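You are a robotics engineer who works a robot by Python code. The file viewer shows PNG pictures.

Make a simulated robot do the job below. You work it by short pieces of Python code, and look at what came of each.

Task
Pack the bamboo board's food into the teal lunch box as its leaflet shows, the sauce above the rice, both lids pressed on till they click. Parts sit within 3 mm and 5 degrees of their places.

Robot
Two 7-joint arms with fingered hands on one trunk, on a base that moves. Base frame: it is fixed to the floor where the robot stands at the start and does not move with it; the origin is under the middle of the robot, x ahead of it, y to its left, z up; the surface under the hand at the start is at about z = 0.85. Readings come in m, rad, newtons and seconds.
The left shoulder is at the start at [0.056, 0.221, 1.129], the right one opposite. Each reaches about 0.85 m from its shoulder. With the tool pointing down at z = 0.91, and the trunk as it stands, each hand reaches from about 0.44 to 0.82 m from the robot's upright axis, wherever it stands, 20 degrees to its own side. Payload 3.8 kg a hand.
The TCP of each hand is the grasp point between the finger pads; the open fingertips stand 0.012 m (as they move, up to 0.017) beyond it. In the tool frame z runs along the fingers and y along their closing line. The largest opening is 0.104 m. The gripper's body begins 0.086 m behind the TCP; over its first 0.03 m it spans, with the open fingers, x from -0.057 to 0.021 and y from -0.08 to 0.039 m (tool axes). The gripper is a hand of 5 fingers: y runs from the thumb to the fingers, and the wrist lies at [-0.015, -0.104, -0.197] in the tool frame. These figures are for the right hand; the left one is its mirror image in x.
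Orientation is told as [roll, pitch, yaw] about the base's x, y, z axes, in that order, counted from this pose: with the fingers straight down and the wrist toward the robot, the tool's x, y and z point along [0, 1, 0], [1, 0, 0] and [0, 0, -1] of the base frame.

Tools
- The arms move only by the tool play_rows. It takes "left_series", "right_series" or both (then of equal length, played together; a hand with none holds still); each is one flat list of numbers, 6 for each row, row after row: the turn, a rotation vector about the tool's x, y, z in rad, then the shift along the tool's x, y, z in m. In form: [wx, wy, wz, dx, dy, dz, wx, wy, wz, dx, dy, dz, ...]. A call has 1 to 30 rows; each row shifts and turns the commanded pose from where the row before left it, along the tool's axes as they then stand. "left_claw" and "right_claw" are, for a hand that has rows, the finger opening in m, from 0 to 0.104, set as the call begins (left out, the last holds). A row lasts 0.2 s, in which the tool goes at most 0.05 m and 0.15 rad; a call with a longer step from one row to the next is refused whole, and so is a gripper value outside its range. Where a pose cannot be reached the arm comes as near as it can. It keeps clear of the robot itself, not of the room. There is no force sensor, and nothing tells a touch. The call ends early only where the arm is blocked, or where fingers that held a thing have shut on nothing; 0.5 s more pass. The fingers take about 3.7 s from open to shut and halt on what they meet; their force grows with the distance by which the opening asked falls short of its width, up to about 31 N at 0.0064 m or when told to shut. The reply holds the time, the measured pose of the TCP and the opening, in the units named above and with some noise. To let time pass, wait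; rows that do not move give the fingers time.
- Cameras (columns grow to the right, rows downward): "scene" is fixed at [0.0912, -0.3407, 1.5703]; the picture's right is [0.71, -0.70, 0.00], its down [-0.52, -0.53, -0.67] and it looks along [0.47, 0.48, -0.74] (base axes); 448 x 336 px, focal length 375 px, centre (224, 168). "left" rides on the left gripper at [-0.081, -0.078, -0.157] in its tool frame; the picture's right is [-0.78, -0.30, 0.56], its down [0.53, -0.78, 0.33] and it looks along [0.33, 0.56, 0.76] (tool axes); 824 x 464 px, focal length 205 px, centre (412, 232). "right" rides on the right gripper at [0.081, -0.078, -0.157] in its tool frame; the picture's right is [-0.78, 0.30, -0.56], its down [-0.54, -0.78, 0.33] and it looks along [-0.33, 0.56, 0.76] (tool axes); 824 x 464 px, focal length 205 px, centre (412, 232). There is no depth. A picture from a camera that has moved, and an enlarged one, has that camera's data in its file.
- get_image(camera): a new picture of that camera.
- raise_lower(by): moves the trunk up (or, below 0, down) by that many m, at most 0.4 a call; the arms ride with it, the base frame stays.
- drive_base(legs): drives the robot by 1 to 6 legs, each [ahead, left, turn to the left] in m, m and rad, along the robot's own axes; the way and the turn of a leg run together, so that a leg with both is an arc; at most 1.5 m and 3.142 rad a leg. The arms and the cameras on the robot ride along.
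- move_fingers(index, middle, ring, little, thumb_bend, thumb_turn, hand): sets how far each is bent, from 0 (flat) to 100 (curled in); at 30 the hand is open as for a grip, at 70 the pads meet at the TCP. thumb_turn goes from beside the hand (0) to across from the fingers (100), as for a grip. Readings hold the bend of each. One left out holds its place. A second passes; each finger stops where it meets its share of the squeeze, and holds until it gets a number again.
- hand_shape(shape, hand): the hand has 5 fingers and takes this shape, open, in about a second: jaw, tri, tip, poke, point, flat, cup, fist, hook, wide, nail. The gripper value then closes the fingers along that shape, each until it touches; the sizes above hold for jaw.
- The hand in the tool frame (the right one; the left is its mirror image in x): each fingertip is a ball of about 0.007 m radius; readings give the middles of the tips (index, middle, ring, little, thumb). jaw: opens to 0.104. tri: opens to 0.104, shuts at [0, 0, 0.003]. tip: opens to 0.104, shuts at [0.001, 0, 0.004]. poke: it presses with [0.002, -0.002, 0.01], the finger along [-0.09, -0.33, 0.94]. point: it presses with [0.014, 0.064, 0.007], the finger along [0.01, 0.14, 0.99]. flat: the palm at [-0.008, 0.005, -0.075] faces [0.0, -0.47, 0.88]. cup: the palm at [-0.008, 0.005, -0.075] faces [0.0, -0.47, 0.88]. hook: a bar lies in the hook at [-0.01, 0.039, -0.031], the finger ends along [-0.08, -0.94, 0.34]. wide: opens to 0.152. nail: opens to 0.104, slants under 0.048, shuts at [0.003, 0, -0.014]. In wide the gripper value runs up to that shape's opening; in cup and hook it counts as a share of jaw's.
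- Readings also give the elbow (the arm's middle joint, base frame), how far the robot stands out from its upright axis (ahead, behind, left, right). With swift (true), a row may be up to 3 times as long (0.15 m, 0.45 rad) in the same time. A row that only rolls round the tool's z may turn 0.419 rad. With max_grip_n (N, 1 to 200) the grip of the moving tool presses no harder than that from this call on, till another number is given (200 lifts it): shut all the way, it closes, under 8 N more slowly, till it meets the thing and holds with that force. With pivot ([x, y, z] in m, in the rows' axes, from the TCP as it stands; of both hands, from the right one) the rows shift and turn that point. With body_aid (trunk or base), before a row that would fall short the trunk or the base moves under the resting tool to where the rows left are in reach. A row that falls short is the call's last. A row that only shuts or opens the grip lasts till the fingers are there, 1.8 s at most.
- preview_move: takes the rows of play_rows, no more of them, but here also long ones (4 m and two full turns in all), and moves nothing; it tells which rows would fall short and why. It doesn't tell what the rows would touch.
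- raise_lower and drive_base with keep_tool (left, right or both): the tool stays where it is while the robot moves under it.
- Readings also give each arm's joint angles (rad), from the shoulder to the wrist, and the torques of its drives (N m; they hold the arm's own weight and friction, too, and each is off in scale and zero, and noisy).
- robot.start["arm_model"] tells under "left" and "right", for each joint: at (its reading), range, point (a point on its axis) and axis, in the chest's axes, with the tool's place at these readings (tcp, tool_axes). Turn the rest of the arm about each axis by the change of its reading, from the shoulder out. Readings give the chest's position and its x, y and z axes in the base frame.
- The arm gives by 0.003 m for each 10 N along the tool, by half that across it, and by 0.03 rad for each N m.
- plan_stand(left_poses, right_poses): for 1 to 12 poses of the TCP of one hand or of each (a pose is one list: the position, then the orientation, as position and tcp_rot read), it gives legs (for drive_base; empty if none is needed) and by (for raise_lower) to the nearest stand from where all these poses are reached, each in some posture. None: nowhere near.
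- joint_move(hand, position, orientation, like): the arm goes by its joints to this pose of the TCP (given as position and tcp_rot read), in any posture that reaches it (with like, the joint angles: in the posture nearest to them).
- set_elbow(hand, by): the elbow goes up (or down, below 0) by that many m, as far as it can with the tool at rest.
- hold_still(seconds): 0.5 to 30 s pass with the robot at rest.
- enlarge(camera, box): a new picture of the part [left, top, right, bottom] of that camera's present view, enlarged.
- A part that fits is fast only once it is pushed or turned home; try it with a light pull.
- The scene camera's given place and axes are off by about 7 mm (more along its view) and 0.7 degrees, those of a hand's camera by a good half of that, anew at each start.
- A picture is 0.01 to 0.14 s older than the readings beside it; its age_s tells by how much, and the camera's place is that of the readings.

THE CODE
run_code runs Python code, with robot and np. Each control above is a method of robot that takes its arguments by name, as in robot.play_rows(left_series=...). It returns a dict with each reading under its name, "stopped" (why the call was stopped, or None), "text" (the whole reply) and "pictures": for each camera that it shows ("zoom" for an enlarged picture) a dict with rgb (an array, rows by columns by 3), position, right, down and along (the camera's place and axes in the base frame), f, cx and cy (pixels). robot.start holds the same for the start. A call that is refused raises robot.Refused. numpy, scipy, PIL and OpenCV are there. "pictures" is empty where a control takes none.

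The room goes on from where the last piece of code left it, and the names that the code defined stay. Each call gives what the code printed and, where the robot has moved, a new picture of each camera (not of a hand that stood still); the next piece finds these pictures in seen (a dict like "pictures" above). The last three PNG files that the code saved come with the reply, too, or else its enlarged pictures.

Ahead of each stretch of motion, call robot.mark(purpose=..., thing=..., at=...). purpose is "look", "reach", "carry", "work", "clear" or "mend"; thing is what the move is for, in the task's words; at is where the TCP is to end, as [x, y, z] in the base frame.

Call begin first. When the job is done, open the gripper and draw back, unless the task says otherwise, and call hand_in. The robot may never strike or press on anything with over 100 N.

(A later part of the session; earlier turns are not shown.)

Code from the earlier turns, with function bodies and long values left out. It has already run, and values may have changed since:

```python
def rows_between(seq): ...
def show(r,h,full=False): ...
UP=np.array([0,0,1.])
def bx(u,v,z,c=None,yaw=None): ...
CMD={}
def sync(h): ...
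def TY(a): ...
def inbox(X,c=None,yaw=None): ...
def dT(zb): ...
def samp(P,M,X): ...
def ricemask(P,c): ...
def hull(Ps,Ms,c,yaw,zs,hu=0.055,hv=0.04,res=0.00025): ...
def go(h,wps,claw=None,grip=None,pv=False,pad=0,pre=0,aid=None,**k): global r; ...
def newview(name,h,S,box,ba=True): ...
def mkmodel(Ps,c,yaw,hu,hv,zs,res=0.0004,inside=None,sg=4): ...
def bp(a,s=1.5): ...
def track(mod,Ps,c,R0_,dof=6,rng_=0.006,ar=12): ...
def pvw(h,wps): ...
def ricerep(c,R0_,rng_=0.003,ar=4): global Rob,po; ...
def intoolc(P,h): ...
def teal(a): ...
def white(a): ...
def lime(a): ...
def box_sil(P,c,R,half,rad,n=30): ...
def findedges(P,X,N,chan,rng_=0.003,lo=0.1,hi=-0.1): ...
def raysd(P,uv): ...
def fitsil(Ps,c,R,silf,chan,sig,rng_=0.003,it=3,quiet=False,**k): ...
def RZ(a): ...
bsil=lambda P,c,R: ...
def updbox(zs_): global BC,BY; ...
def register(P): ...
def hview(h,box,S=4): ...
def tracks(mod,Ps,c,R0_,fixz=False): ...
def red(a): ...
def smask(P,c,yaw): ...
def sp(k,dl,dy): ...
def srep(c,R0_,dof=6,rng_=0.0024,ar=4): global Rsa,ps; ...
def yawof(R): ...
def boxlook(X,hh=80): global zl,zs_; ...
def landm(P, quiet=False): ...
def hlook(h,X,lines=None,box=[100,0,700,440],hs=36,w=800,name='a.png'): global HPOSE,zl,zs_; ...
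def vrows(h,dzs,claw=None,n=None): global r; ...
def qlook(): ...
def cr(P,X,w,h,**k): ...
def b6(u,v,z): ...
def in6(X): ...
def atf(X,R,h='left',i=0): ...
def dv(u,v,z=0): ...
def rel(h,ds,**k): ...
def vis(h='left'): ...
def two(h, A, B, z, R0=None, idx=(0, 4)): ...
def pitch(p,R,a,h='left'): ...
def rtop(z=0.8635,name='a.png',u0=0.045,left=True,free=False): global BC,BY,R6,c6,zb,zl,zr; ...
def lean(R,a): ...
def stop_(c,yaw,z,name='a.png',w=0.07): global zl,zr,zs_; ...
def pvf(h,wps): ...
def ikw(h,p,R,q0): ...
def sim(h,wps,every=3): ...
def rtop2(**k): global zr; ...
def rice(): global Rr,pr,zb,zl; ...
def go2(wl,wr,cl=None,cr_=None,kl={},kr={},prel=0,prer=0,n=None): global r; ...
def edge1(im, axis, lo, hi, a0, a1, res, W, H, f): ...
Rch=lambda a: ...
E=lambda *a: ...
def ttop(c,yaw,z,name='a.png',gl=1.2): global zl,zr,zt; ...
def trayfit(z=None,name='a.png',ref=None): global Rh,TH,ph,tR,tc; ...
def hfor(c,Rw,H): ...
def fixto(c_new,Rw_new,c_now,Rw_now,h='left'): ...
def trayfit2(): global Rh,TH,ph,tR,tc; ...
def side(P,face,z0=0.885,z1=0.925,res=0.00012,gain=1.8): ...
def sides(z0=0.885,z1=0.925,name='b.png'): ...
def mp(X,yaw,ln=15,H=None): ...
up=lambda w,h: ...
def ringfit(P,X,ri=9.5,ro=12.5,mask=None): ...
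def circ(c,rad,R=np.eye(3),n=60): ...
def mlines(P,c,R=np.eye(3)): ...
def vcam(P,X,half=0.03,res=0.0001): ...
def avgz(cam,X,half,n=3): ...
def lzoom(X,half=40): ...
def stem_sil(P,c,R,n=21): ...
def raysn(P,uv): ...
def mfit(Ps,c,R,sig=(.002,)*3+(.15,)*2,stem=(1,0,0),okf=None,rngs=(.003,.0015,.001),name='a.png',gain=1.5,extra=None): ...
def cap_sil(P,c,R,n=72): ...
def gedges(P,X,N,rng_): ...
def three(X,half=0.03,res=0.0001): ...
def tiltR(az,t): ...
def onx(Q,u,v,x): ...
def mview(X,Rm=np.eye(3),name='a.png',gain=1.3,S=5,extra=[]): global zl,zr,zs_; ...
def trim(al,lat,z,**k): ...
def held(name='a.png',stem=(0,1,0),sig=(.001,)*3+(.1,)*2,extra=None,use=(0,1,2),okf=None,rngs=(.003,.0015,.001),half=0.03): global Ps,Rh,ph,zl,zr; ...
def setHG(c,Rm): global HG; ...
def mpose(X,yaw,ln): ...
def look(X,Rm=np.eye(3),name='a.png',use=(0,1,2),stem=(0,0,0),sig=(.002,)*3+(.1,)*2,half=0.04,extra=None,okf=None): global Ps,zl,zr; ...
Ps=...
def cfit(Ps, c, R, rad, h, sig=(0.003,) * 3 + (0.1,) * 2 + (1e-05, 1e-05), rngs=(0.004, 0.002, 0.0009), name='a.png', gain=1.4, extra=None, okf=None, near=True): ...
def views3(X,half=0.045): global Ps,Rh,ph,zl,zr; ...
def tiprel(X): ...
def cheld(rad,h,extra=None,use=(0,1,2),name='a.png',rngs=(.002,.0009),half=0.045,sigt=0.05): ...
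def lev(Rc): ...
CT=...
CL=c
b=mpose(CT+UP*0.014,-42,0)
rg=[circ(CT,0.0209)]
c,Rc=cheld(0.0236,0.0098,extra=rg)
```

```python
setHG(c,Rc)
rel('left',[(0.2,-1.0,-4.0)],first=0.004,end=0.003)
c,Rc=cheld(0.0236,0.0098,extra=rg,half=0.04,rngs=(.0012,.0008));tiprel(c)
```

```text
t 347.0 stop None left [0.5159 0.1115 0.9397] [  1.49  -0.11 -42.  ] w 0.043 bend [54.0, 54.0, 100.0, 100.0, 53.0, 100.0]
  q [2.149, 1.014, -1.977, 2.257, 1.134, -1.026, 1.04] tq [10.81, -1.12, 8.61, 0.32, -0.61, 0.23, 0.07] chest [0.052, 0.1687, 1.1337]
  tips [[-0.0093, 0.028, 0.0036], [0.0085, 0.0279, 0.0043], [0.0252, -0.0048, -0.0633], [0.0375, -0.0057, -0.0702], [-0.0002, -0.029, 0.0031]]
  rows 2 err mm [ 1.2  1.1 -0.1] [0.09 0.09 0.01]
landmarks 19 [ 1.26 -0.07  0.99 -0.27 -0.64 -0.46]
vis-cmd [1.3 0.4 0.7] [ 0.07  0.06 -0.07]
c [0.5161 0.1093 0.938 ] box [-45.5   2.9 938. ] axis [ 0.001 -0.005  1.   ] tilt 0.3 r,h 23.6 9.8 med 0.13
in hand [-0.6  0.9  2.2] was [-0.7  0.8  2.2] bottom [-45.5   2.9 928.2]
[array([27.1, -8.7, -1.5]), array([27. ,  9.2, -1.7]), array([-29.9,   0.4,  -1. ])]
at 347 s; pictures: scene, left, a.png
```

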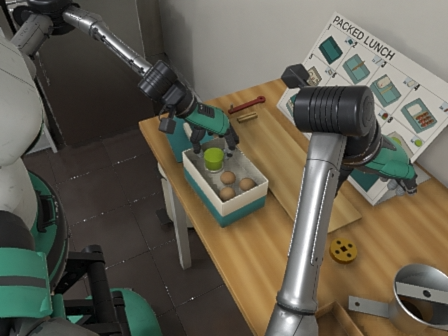

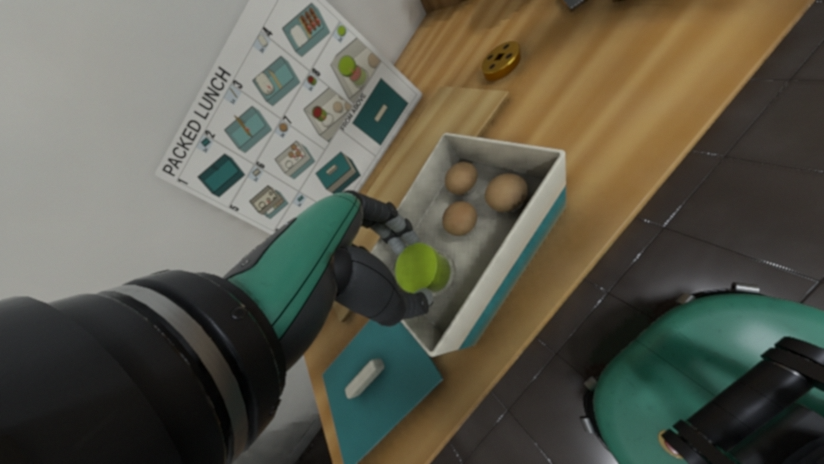

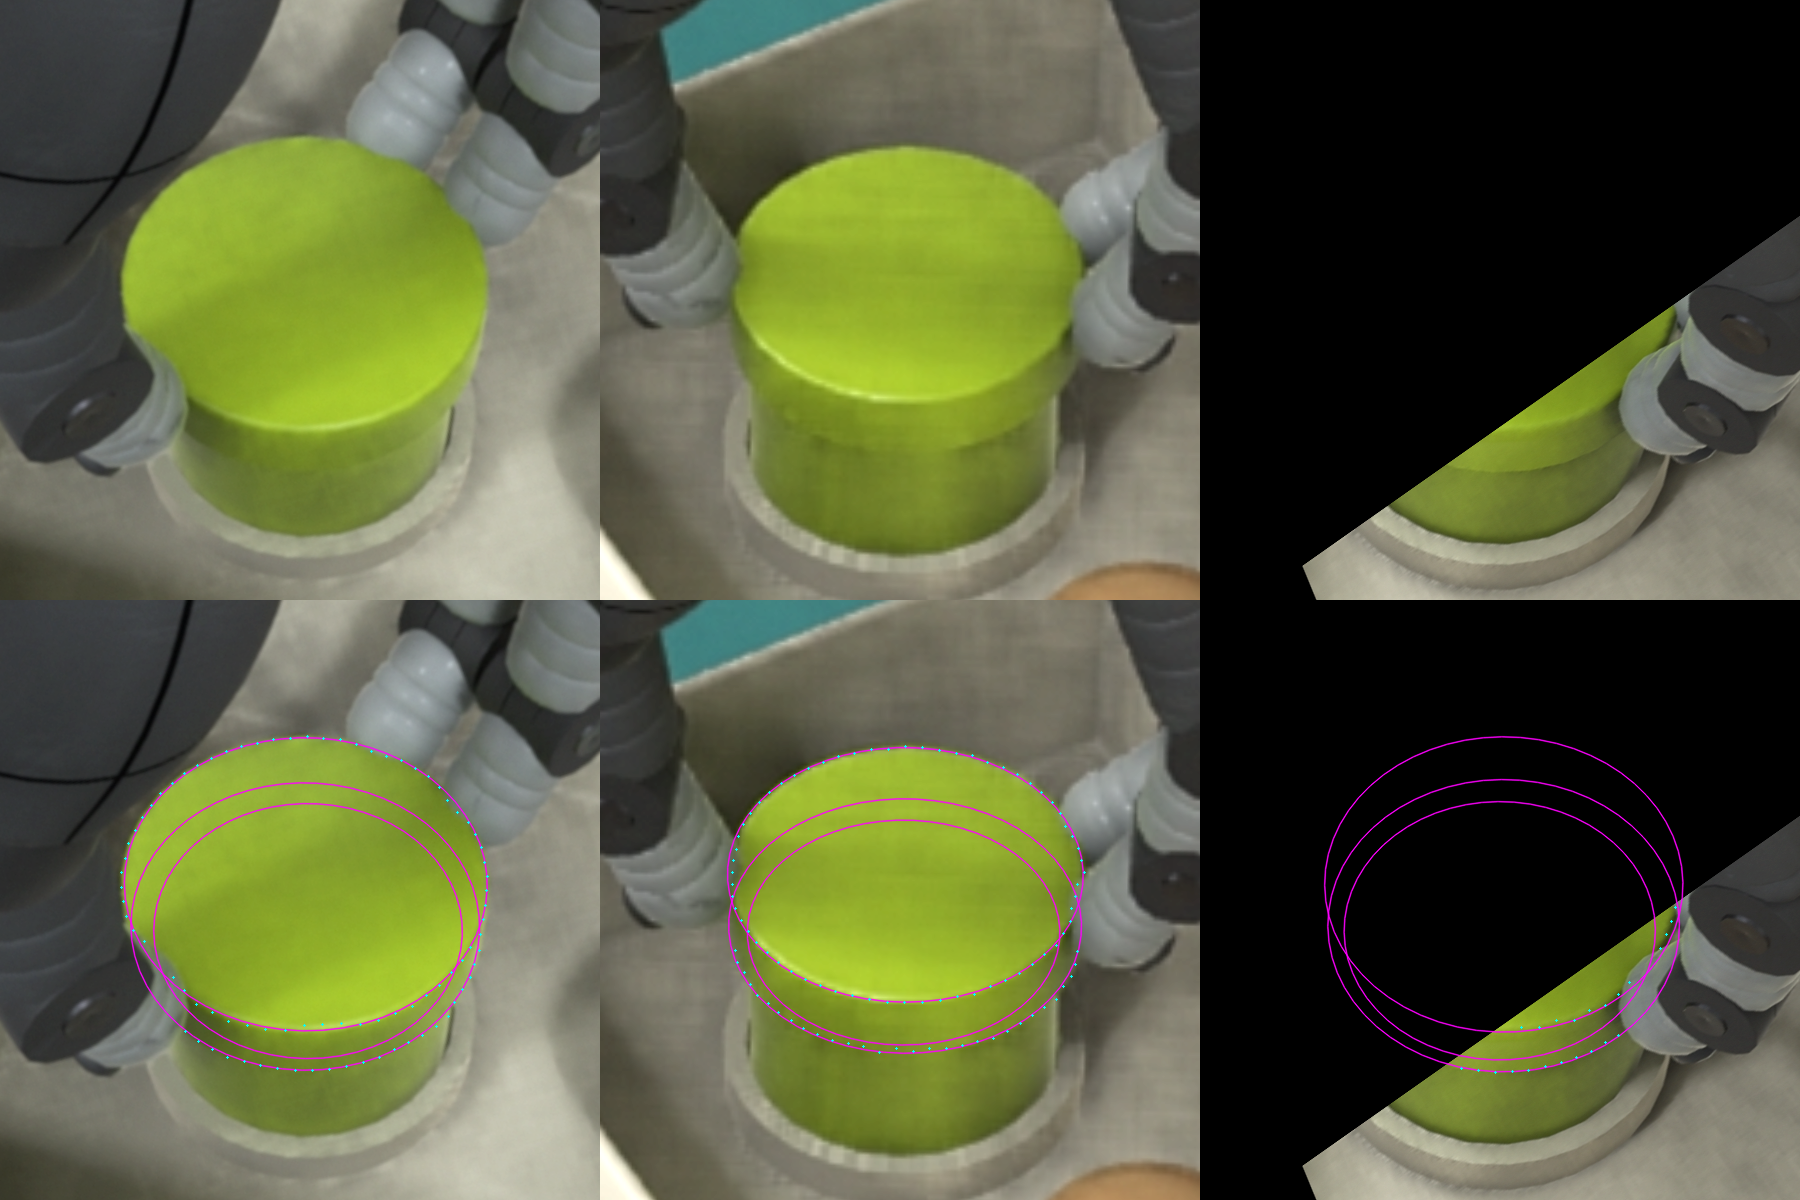

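```python
setHG(c,Rc)
p,R=CMD['left'];seq=[(p,R)]+[(p+dv(*d),R) for d in np.cumsum([(0.5,-0.7,0),(0,0,-0.8),(0,0,-2),(0,0,-2)],0)]
r=robot.play_rows(left_series=rows_between(seq));show(r,'left');CMD['left']=seq[-1]
c,Rc=cheld(0.0236,0.0098,extra=rg,half=0.04,rngs=(.0031,.0012,.0008));tiprel(c)
```

```text
t 348.2 stop None left [0.5148 0.1102 0.9362] [  1.49  -0.06 -42.  ] w 0.043 bend [54.0, 54.0, 100.0, 100.0, 53.0, 100.0]
  q [2.136, 1.012, -1.981, 2.258, 1.119, -1.023, 1.051] tq [11.48, -1.81, 8.88, 0.24, -0.59, 0.19, -0.02] chest [0.052, 0.1687, 1.1337]
  tips [[-0.0093, 0.028, 0.0036], [0.0085, 0.0279, 0.0043], [0.0252, -0.0048, -0.0633], [0.0375, -0.0057, -0.0702], [-0.0002, -0.029, 0.0031]]
landmarks 19 [0.05 0.11 1.25 0.11 0.05 0.27]
vis-cmd [1.1 0.4 0.8] [ 0.14  0.18 -0.03]
c [0.515  0.1091 0.933 ] box [-44.9   1.9 933. ] axis [-0.001 -0.004  1.   ] tilt 0.3 r,h 23.6 9.8 med 0.14
in hand [-0.7  0.7  2.4] was [-0.6  0.9  2.2] bottom [-45.    1.9 923.2]
[array([27.3, -8.6, -1.4]), array([27.2,  9.3, -1.6]), array([-29.7,   0.5,  -0.7])]
at 348 s; pictures: scene, left, a.png
```

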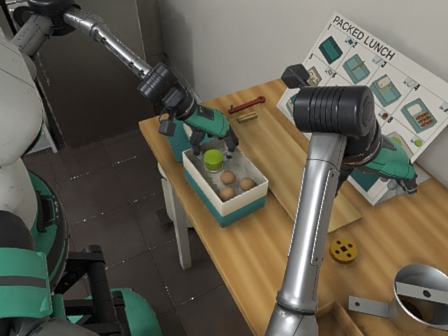

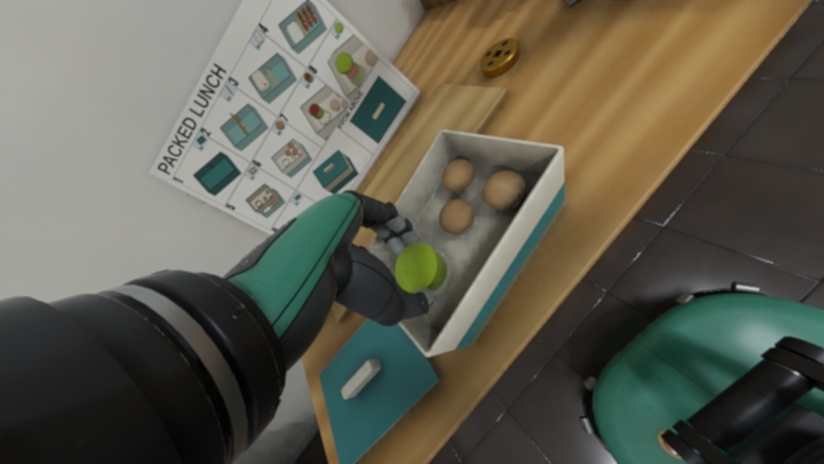

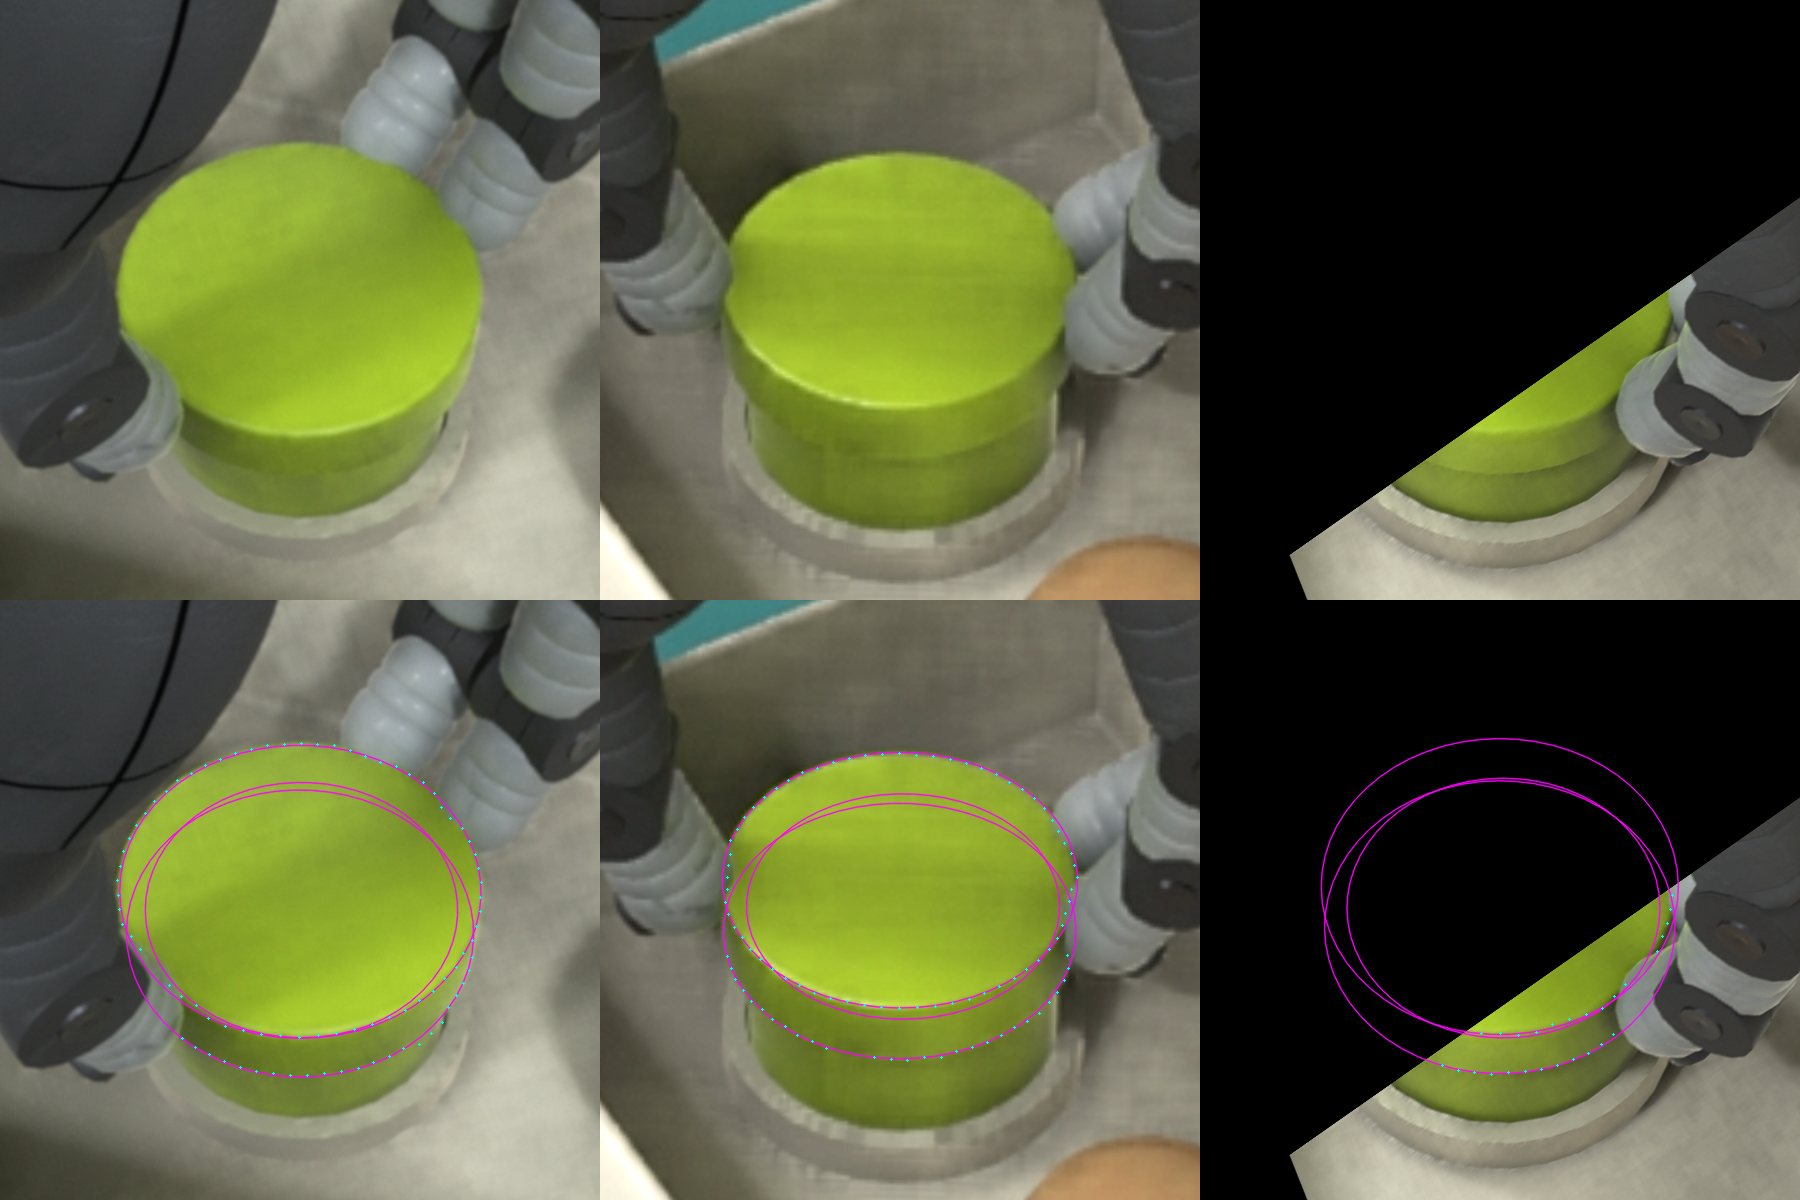

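```python
setHG(c,Rc)
robot.mark(purpose="work",thing="sauce cup lid",at=[float(x) for x in CMD['left'][0]-UP*0.006])
p,R=CMD['left'];seq=[(p,R)]+[(p+dv(*d),R) for d in np.cumsum([(0,0.2,-2),(0,0,-2),(0,0,-2)],0)]
r=robot.play_rows(left_series=rows_between(seq));show(r,'left');CMD['left']=seq[-1]
def lidfit(z=0.931,half=0.04):
    X=np.r_[CT[:2],z];views3(X-UP*0.008,half)
    c,Rc=cfit(Ps,X,np.eye(3),0.0236,0.0098,sig=(.0015,)*3+(.05,)*2+(1e-6,1e-6),rngs=(.0031,.0012,.0008),extra=[circ(np.r_[CT[:2],0.907],0.0214)]);tiprel(c);return c,Rc
c,Rc=lidfit()
```

```text
t 349.0 stop None left [0.5136 0.1094 0.9305] [  1.55  -0.34 -42.  ] w 0.0437 bend [53.0, 55.0, 100.0, 100.0, 53.0, 100.0]
  q [2.126, 1.014, -1.984, 2.258, 1.101, -1.018, 1.056] tq [9.35, -1.33, 7.68, 0.87, -0.25, -0.08, 0.07] chest [0.0516, 0.1688, 1.1338]
  tips [[-0.0093, 0.028, 0.0036], [0.0088, 0.0272, 0.0026], [0.0252, -0.0048, -0.0633], [0.0375, -0.0057, -0.0702], [-0.0002, -0.029, 0.0031]]
landmarks 19 [ 0.39  0.84  1.56 -1.07 -0.23 -0.08]
vis-cmd [1.  0.7 2.9] [ 0.05 -0.04 -0.07]
c [0.5151 0.1091 0.9315] box [-45.    2.  931.5] axis [-0.008 -0.003  1.   ] tilt 0.5 r,h 23.6 9.8 med 0.13
[array([27.1, -8.4, -3.6]), array([26.3,  9.6, -2.1]), array([-29.9,   0.7,  -3.1])]
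at 349 s; pictures: scene, left, a.png
```

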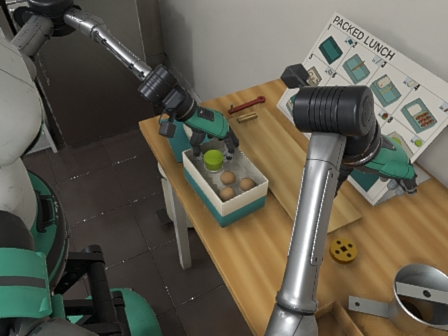

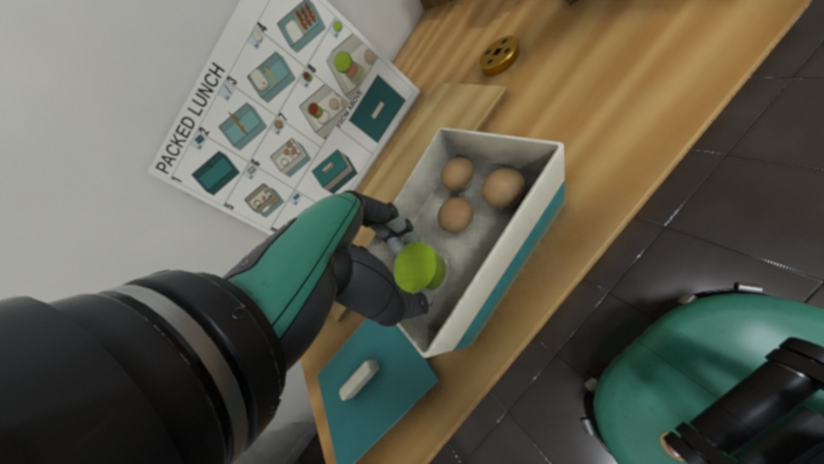

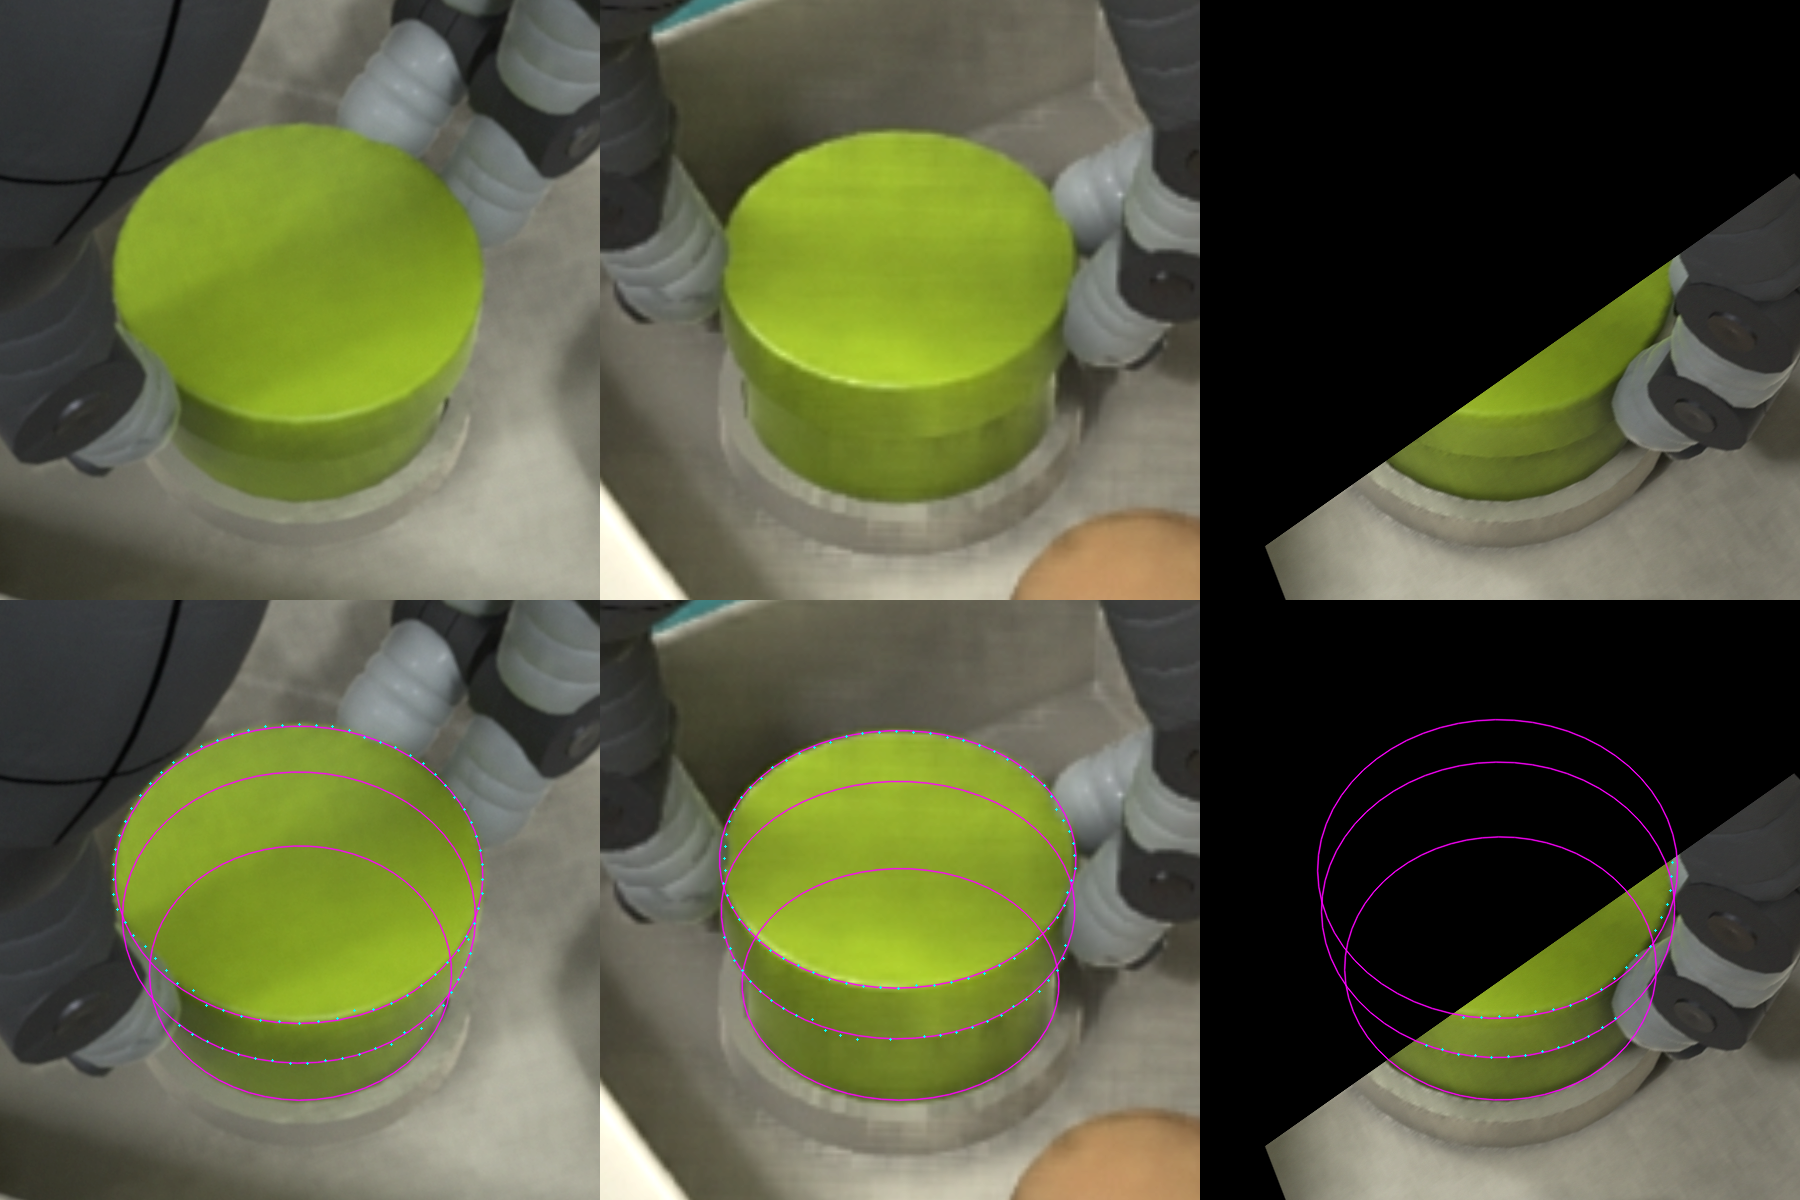

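```python
vrows('left',[0,0,0,-0.0013,-0.0013,-0.0013,0],claw=0.034,n=20)
c,Rc=lidfit(0.9305)
```

```text
t 350.8 stop None left [0.5144 0.1093 0.9306] [  1.49  -0.29 -41.94] w 0.0389 bend [55.0, 56.0, 100.0, 100.0, 55.0, 100.0]
  q [2.119, 1.014, -1.986, 2.258, 1.089, -1.014, 1.063] tq [8.12, -1.77, 5.71, 0.74, 0.04, -0.13, -0.03] chest [0.0511, 0.169, 1.1338]
  tips [[-0.0095, 0.0263, 0.0043], [0.0096, 0.026, 0.0031], [0.0242, -0.0048, -0.0657], [0.0375, -0.0057, -0.0702], [0.0004, -0.0262, 0.003]]
landmarks 19 [0.08 0.13 1.2  0.58 0.21 0.22]
vis-cmd [0.7 0.3 5. ] [-0.04 -0.05 -0.01]
c [0.5141 0.1081 0.9317] box [-43.8   1.2 931.7] axis [-0.009 -0.007  1.   ] tilt 0.7 r,h 23.6 9.8 med 0.18
[array([25.6, -7.7, -6.3]), array([25.2, 11.4, -4.6]), array([-27. ,   2.2,  -5.1])]
at 351 s; pictures: scene, left, a.png
```

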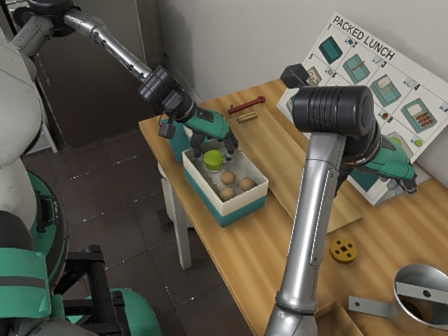

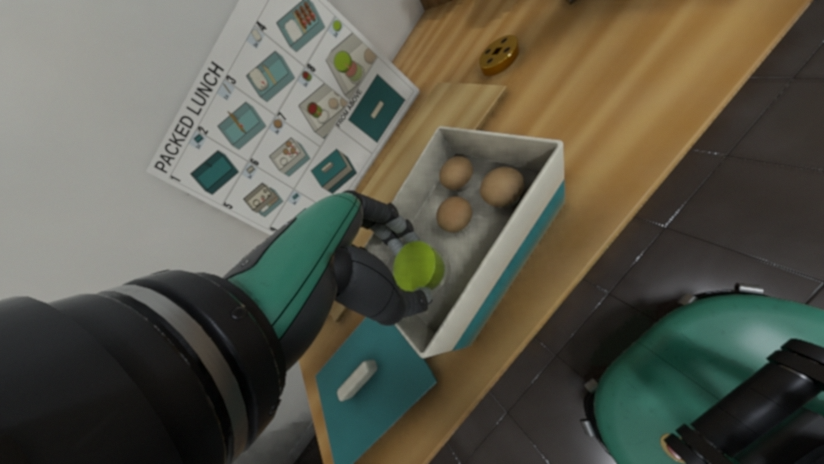

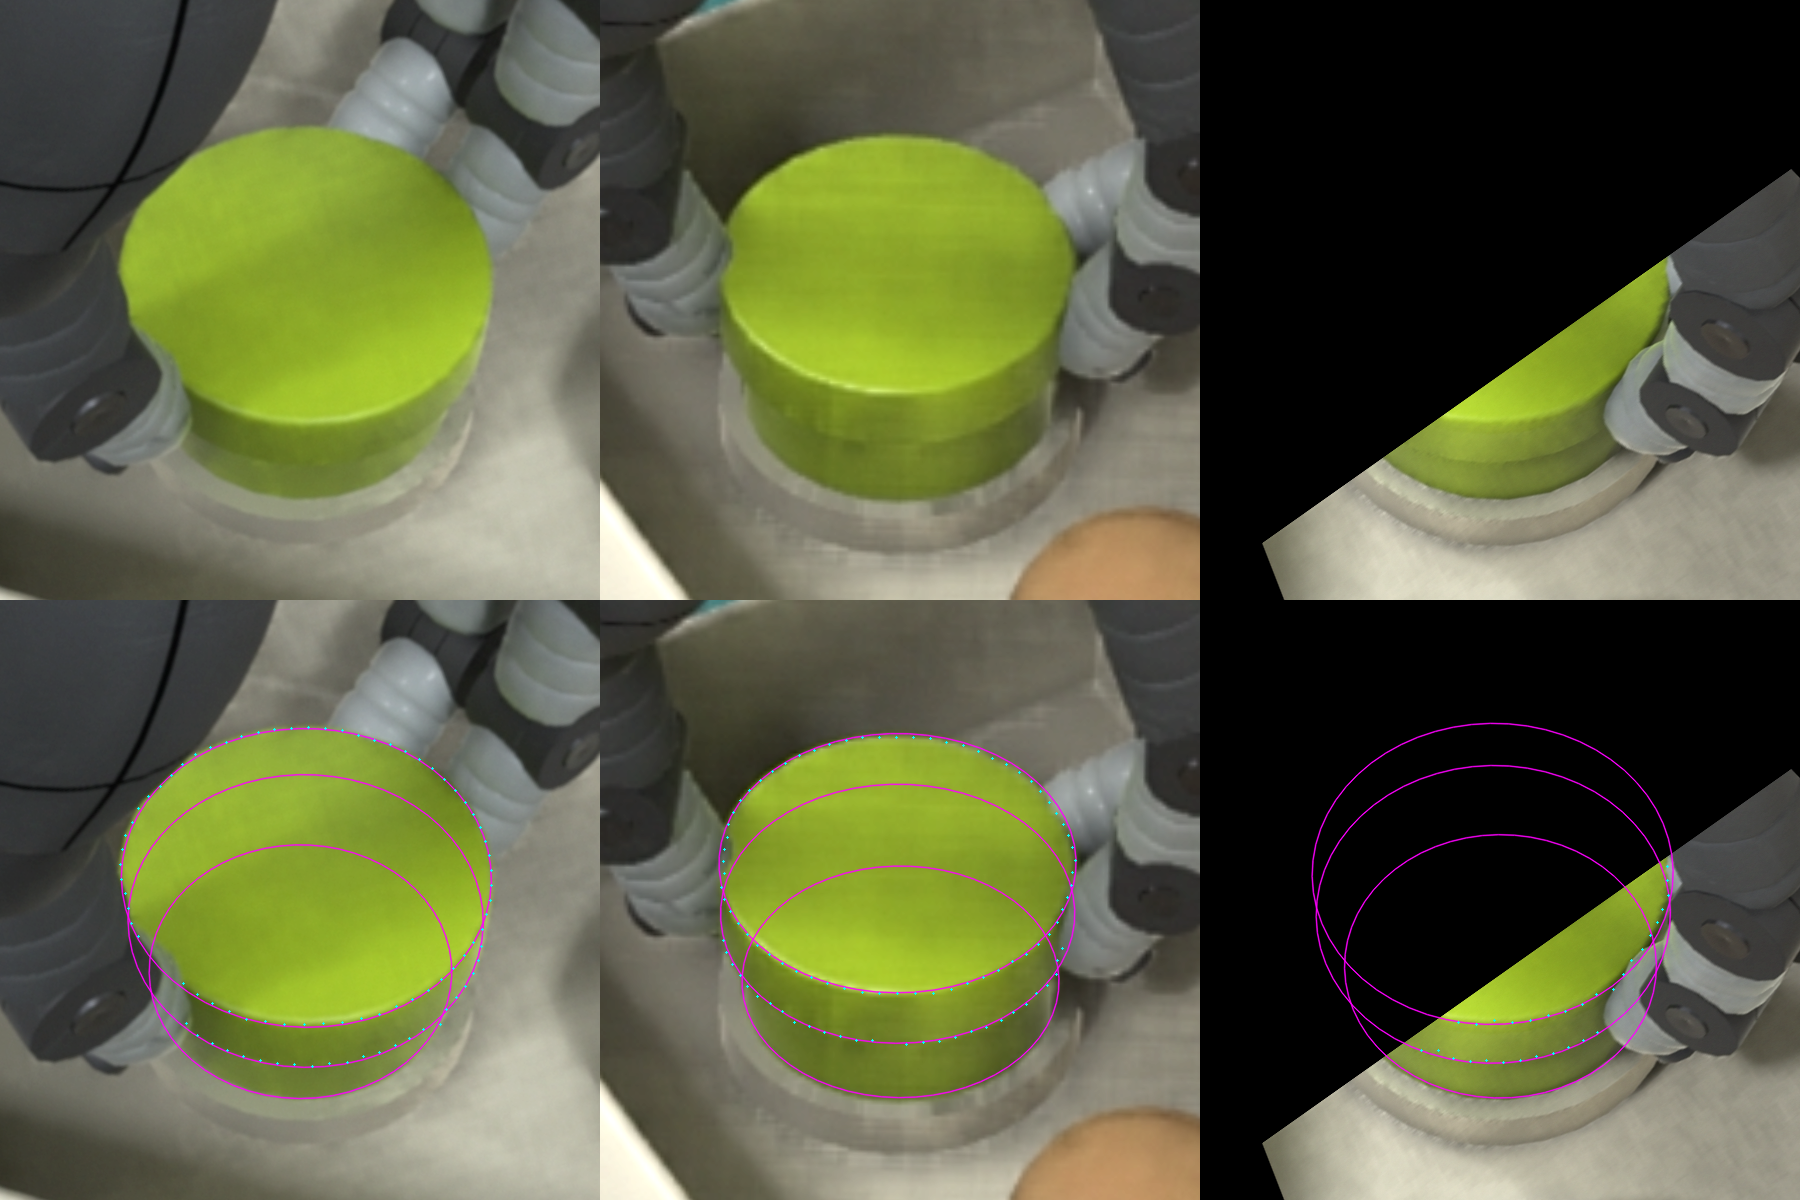

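```python
p,R=CMD['left'];seq=[(p,R)]+[(p+dv(*d),R) for d in np.cumsum([(-0.7,0.7,-1.3),(0,0,-1.3),(0,0,-1.4),(0,0,0)],0)]
r=robot.play_rows(left_series=rows_between(seq));show(r,'left');CMD['left']=seq[-1]
if r['stopped']: sync('left')
c,Rc=lidfit(0.9305)
```

```text
t 351.7 stop None left [0.5145 0.1099 0.9281] [  1.6   -0.52 -41.94] w 0.0377 bend [55.0, 56.0, 100.0, 100.0, 56.0, 100.0]
  q [2.112, 1.012, -1.986, 2.257, 1.079, -1.011, 1.068] tq [6.49, -2.7, 4.61, 0.61, 0.37, -0.37, 0.0] chest [0.0496, 0.1694, 1.1348]
  tips [[-0.0095, 0.0263, 0.0043], [0.0096, 0.026, 0.0031], [0.0242, -0.0048, -0.0657], [0.0375, -0.0057, -0.0702], [0.0007, -0.0271, 0.0032]]
landmarks 19 [ 0.89  1.26  0.78  0.08 -0.11 -0.12]
vis-cmd [ 0.5 -0.4  7.2] [-0.19 -0.27 -0.03]
c [0.5147 0.1079 0.9305] box [-43.7   1.8 930.5] axis [-0.003 -0.005  1.   ] tilt 0.3 r,h 23.6 9.8 med 0.16
[array([25.6, -7.7, -6.8]), array([25.3, 11.4, -5.1]), array([-27.8,   2.5,  -6. ])]
at 352 s; pictures: scene, a.png
```

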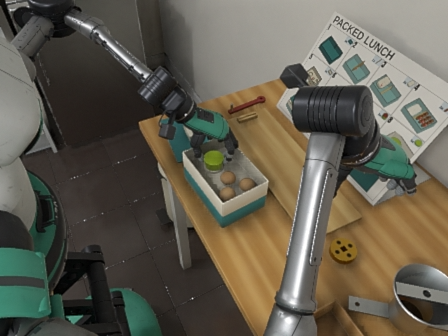

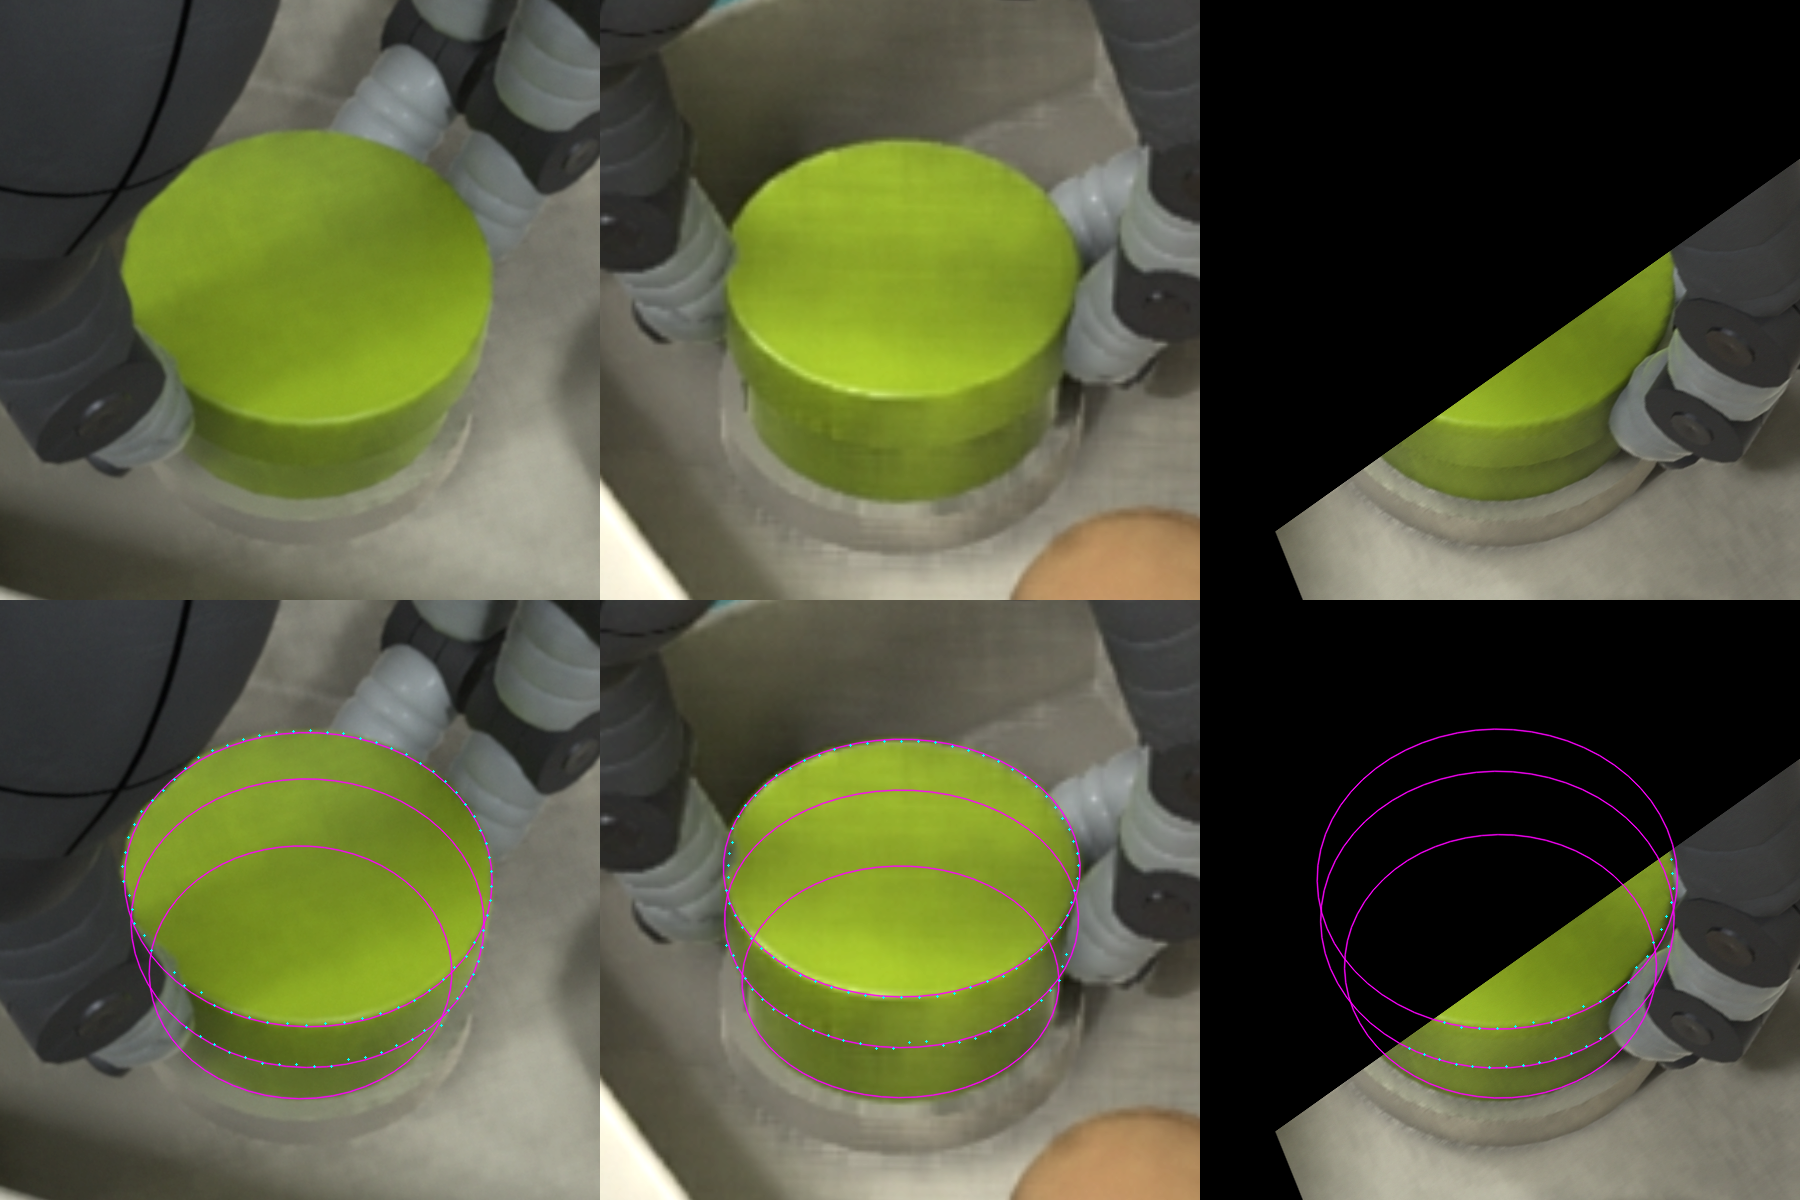

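```python
p,R=CMD['left'];seq=[(p,R)]+[(p+dv(*d),R) for d in np.cumsum([(-0.9,0.4,-1.4),(0,0,-1.4),(0,0,-1.4),(0,0,0)],0)]
r=robot.play_rows(left_series=rows_between(seq));show(r,'left');CMD['left']=seq[-1]
if r['stopped']: sync('left')
c,Rc=lidfit(0.9305)
```

```text
t 352.7 stop None left [0.5156 0.1102 0.9256] [  1.72  -0.97 -42.11] w 0.0378 bend [55.0, 57.0, 100.0, 100.0, 57.0, 100.0]
  q [2.105, 1.016, -1.988, 2.257, 1.065, -1.004, 1.068] tq [4.41, -1.6, 2.18, 1.01, 0.29, -0.55, 0.0] chest [0.0504, 0.1686, 1.1358]
  tips [[-0.0095, 0.0263, 0.0043], [0.01, 0.0254, 0.0029], [0.0242, -0.0048, -0.0657], [0.0375, -0.0057, -0.0702], [0.0007, -0.0271, 0.0032]]
landmarks 19 [ 0.26  1.08  0.66 -0.5  -0.06 -0.16]
vis-cmd [ 0.6 -1.2  9.3] [-0.34 -0.56 -0.18]
c [0.5147 0.1079 0.9304] box [-43.8   1.9 930.4] axis [-0.    -0.001  1.   ] tilt 0.1 r,h 23.6 9.8 med 0.12
[array([26.1, -7.3, -8.7]), array([25.2, 12.2, -6.7]), array([-27.3,   2.9,  -8.1])]
at 353 s; pictures: scene, a.png
```

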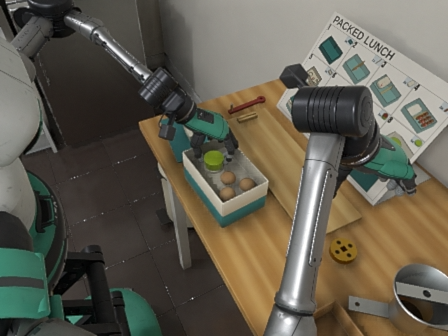

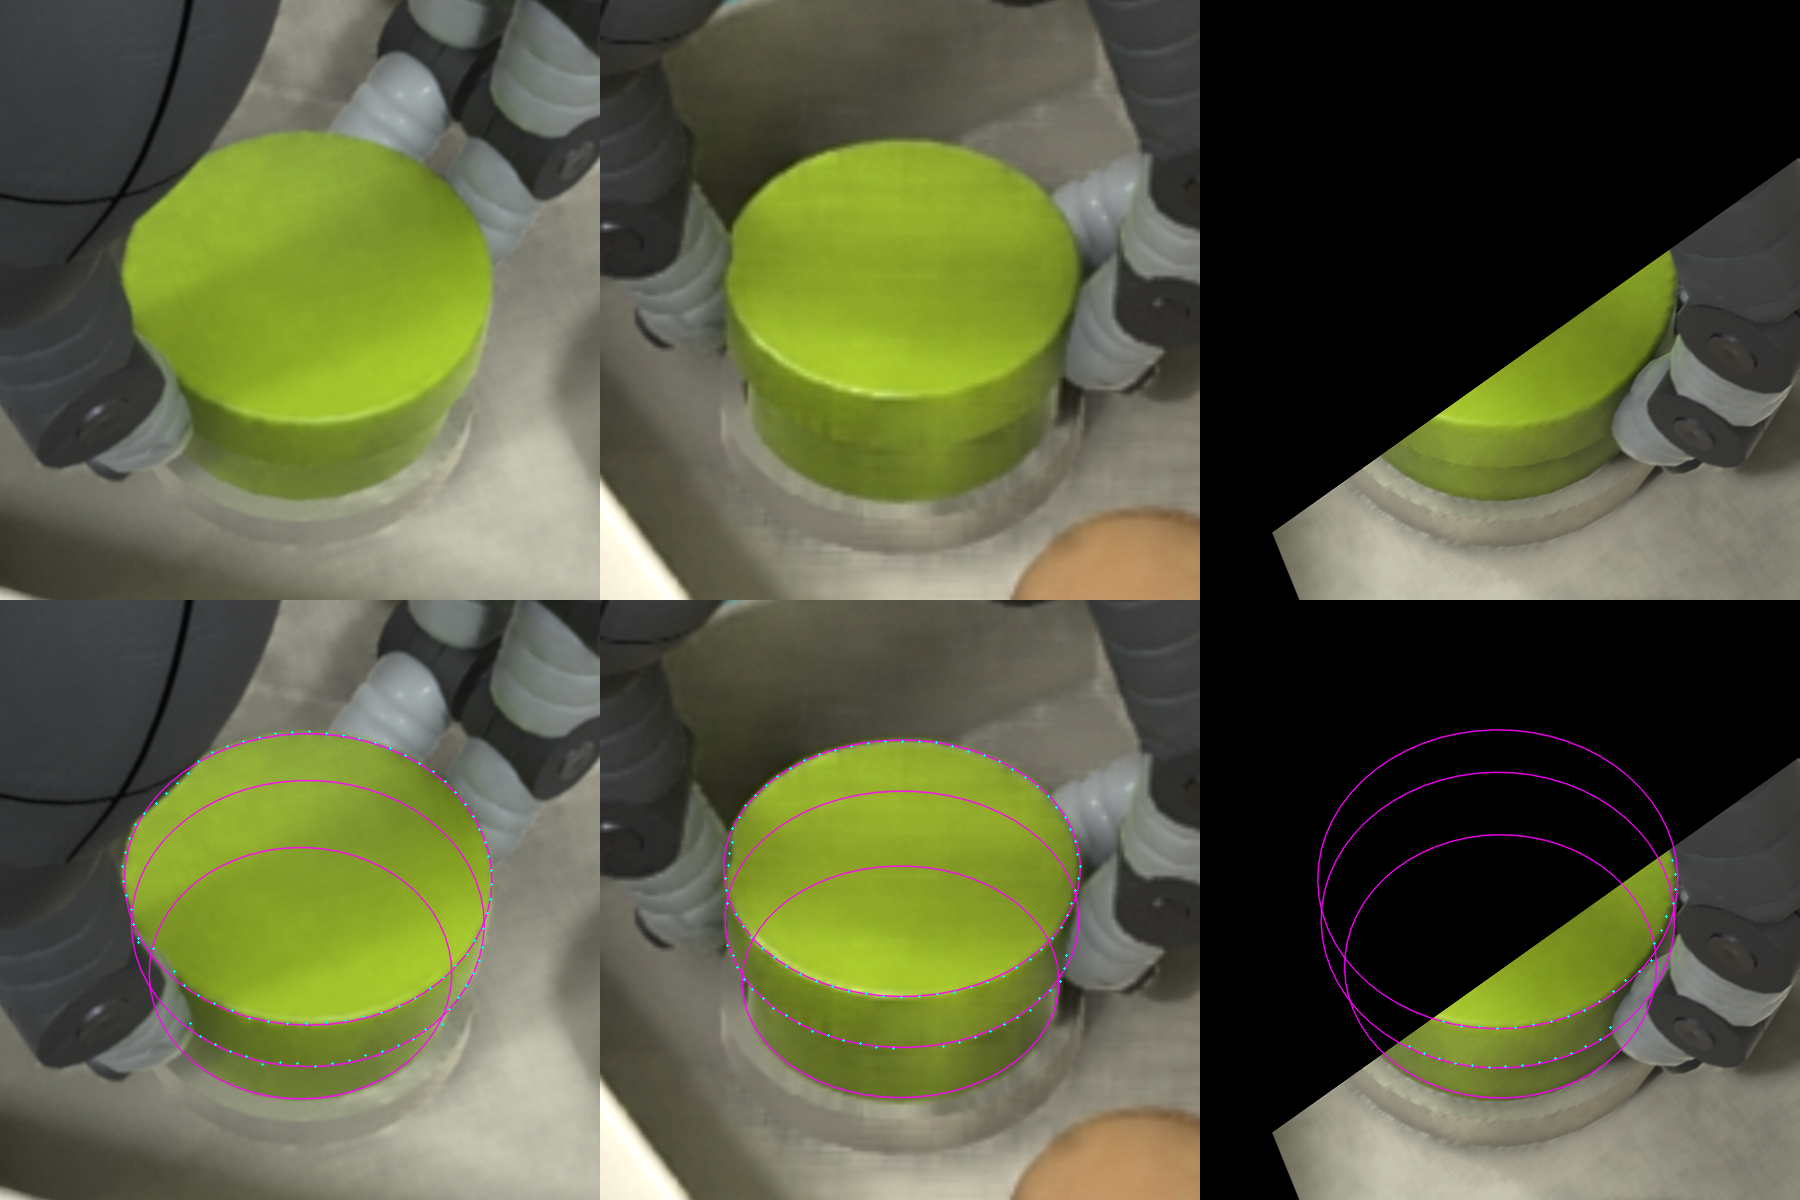

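```python
Ps_press=Ps
robot.mark(purpose="work",thing="sauce cup lid",at=[float(x) for x in CMD['left'][0]+UP*0.0115])
vrows('left',[0.003,0.003,0.0025,0.0015,0.0015],claw=0.040,n=6)
c,Rc=lidfit(0.9335)
```

```text
t 354.1 stop None left [0.5158 0.1092 0.9292] [  1.6   -0.29 -42.  ] w 0.0407 bend [53.0, 55.0, 100.0, 100.0, 55.0, 100.0]
  q [2.112, 1.016, -1.979, 2.257, 1.089, -1.016, 1.056] tq [11.57, -2.11, 9.16, -0.35, -0.59, 0.09, 0.05] chest [0.0519, 0.1684, 1.1346]
  tips [[-0.0094, 0.0279, 0.0042], [0.0088, 0.0273, 0.0032], [0.0246, -0.0064, -0.0631], [0.036, -0.0065, -0.0677], [-0.0006, -0.028, 0.0025]]
landmarks 19 [-0.04  0.85  1.47 -0.25  0.47 -0.3 ]
vis-cmd [ 0.6 -0.7  1. ] [ 0.09 -0.07 -0.09]
c [0.5141 0.1071 0.9354] box [-42.8   1.5 935.4] axis [-0.036 -0.02   0.999] tilt 2.4 r,h 23.6 9.8 med 0.11
[array([ 27.3,  -5.8, -10.7]), array([26.7, 12.4, -9.2]), array([-28.6,   3. ,  -9. ])]
at 354 s; pictures: scene, a.png
```

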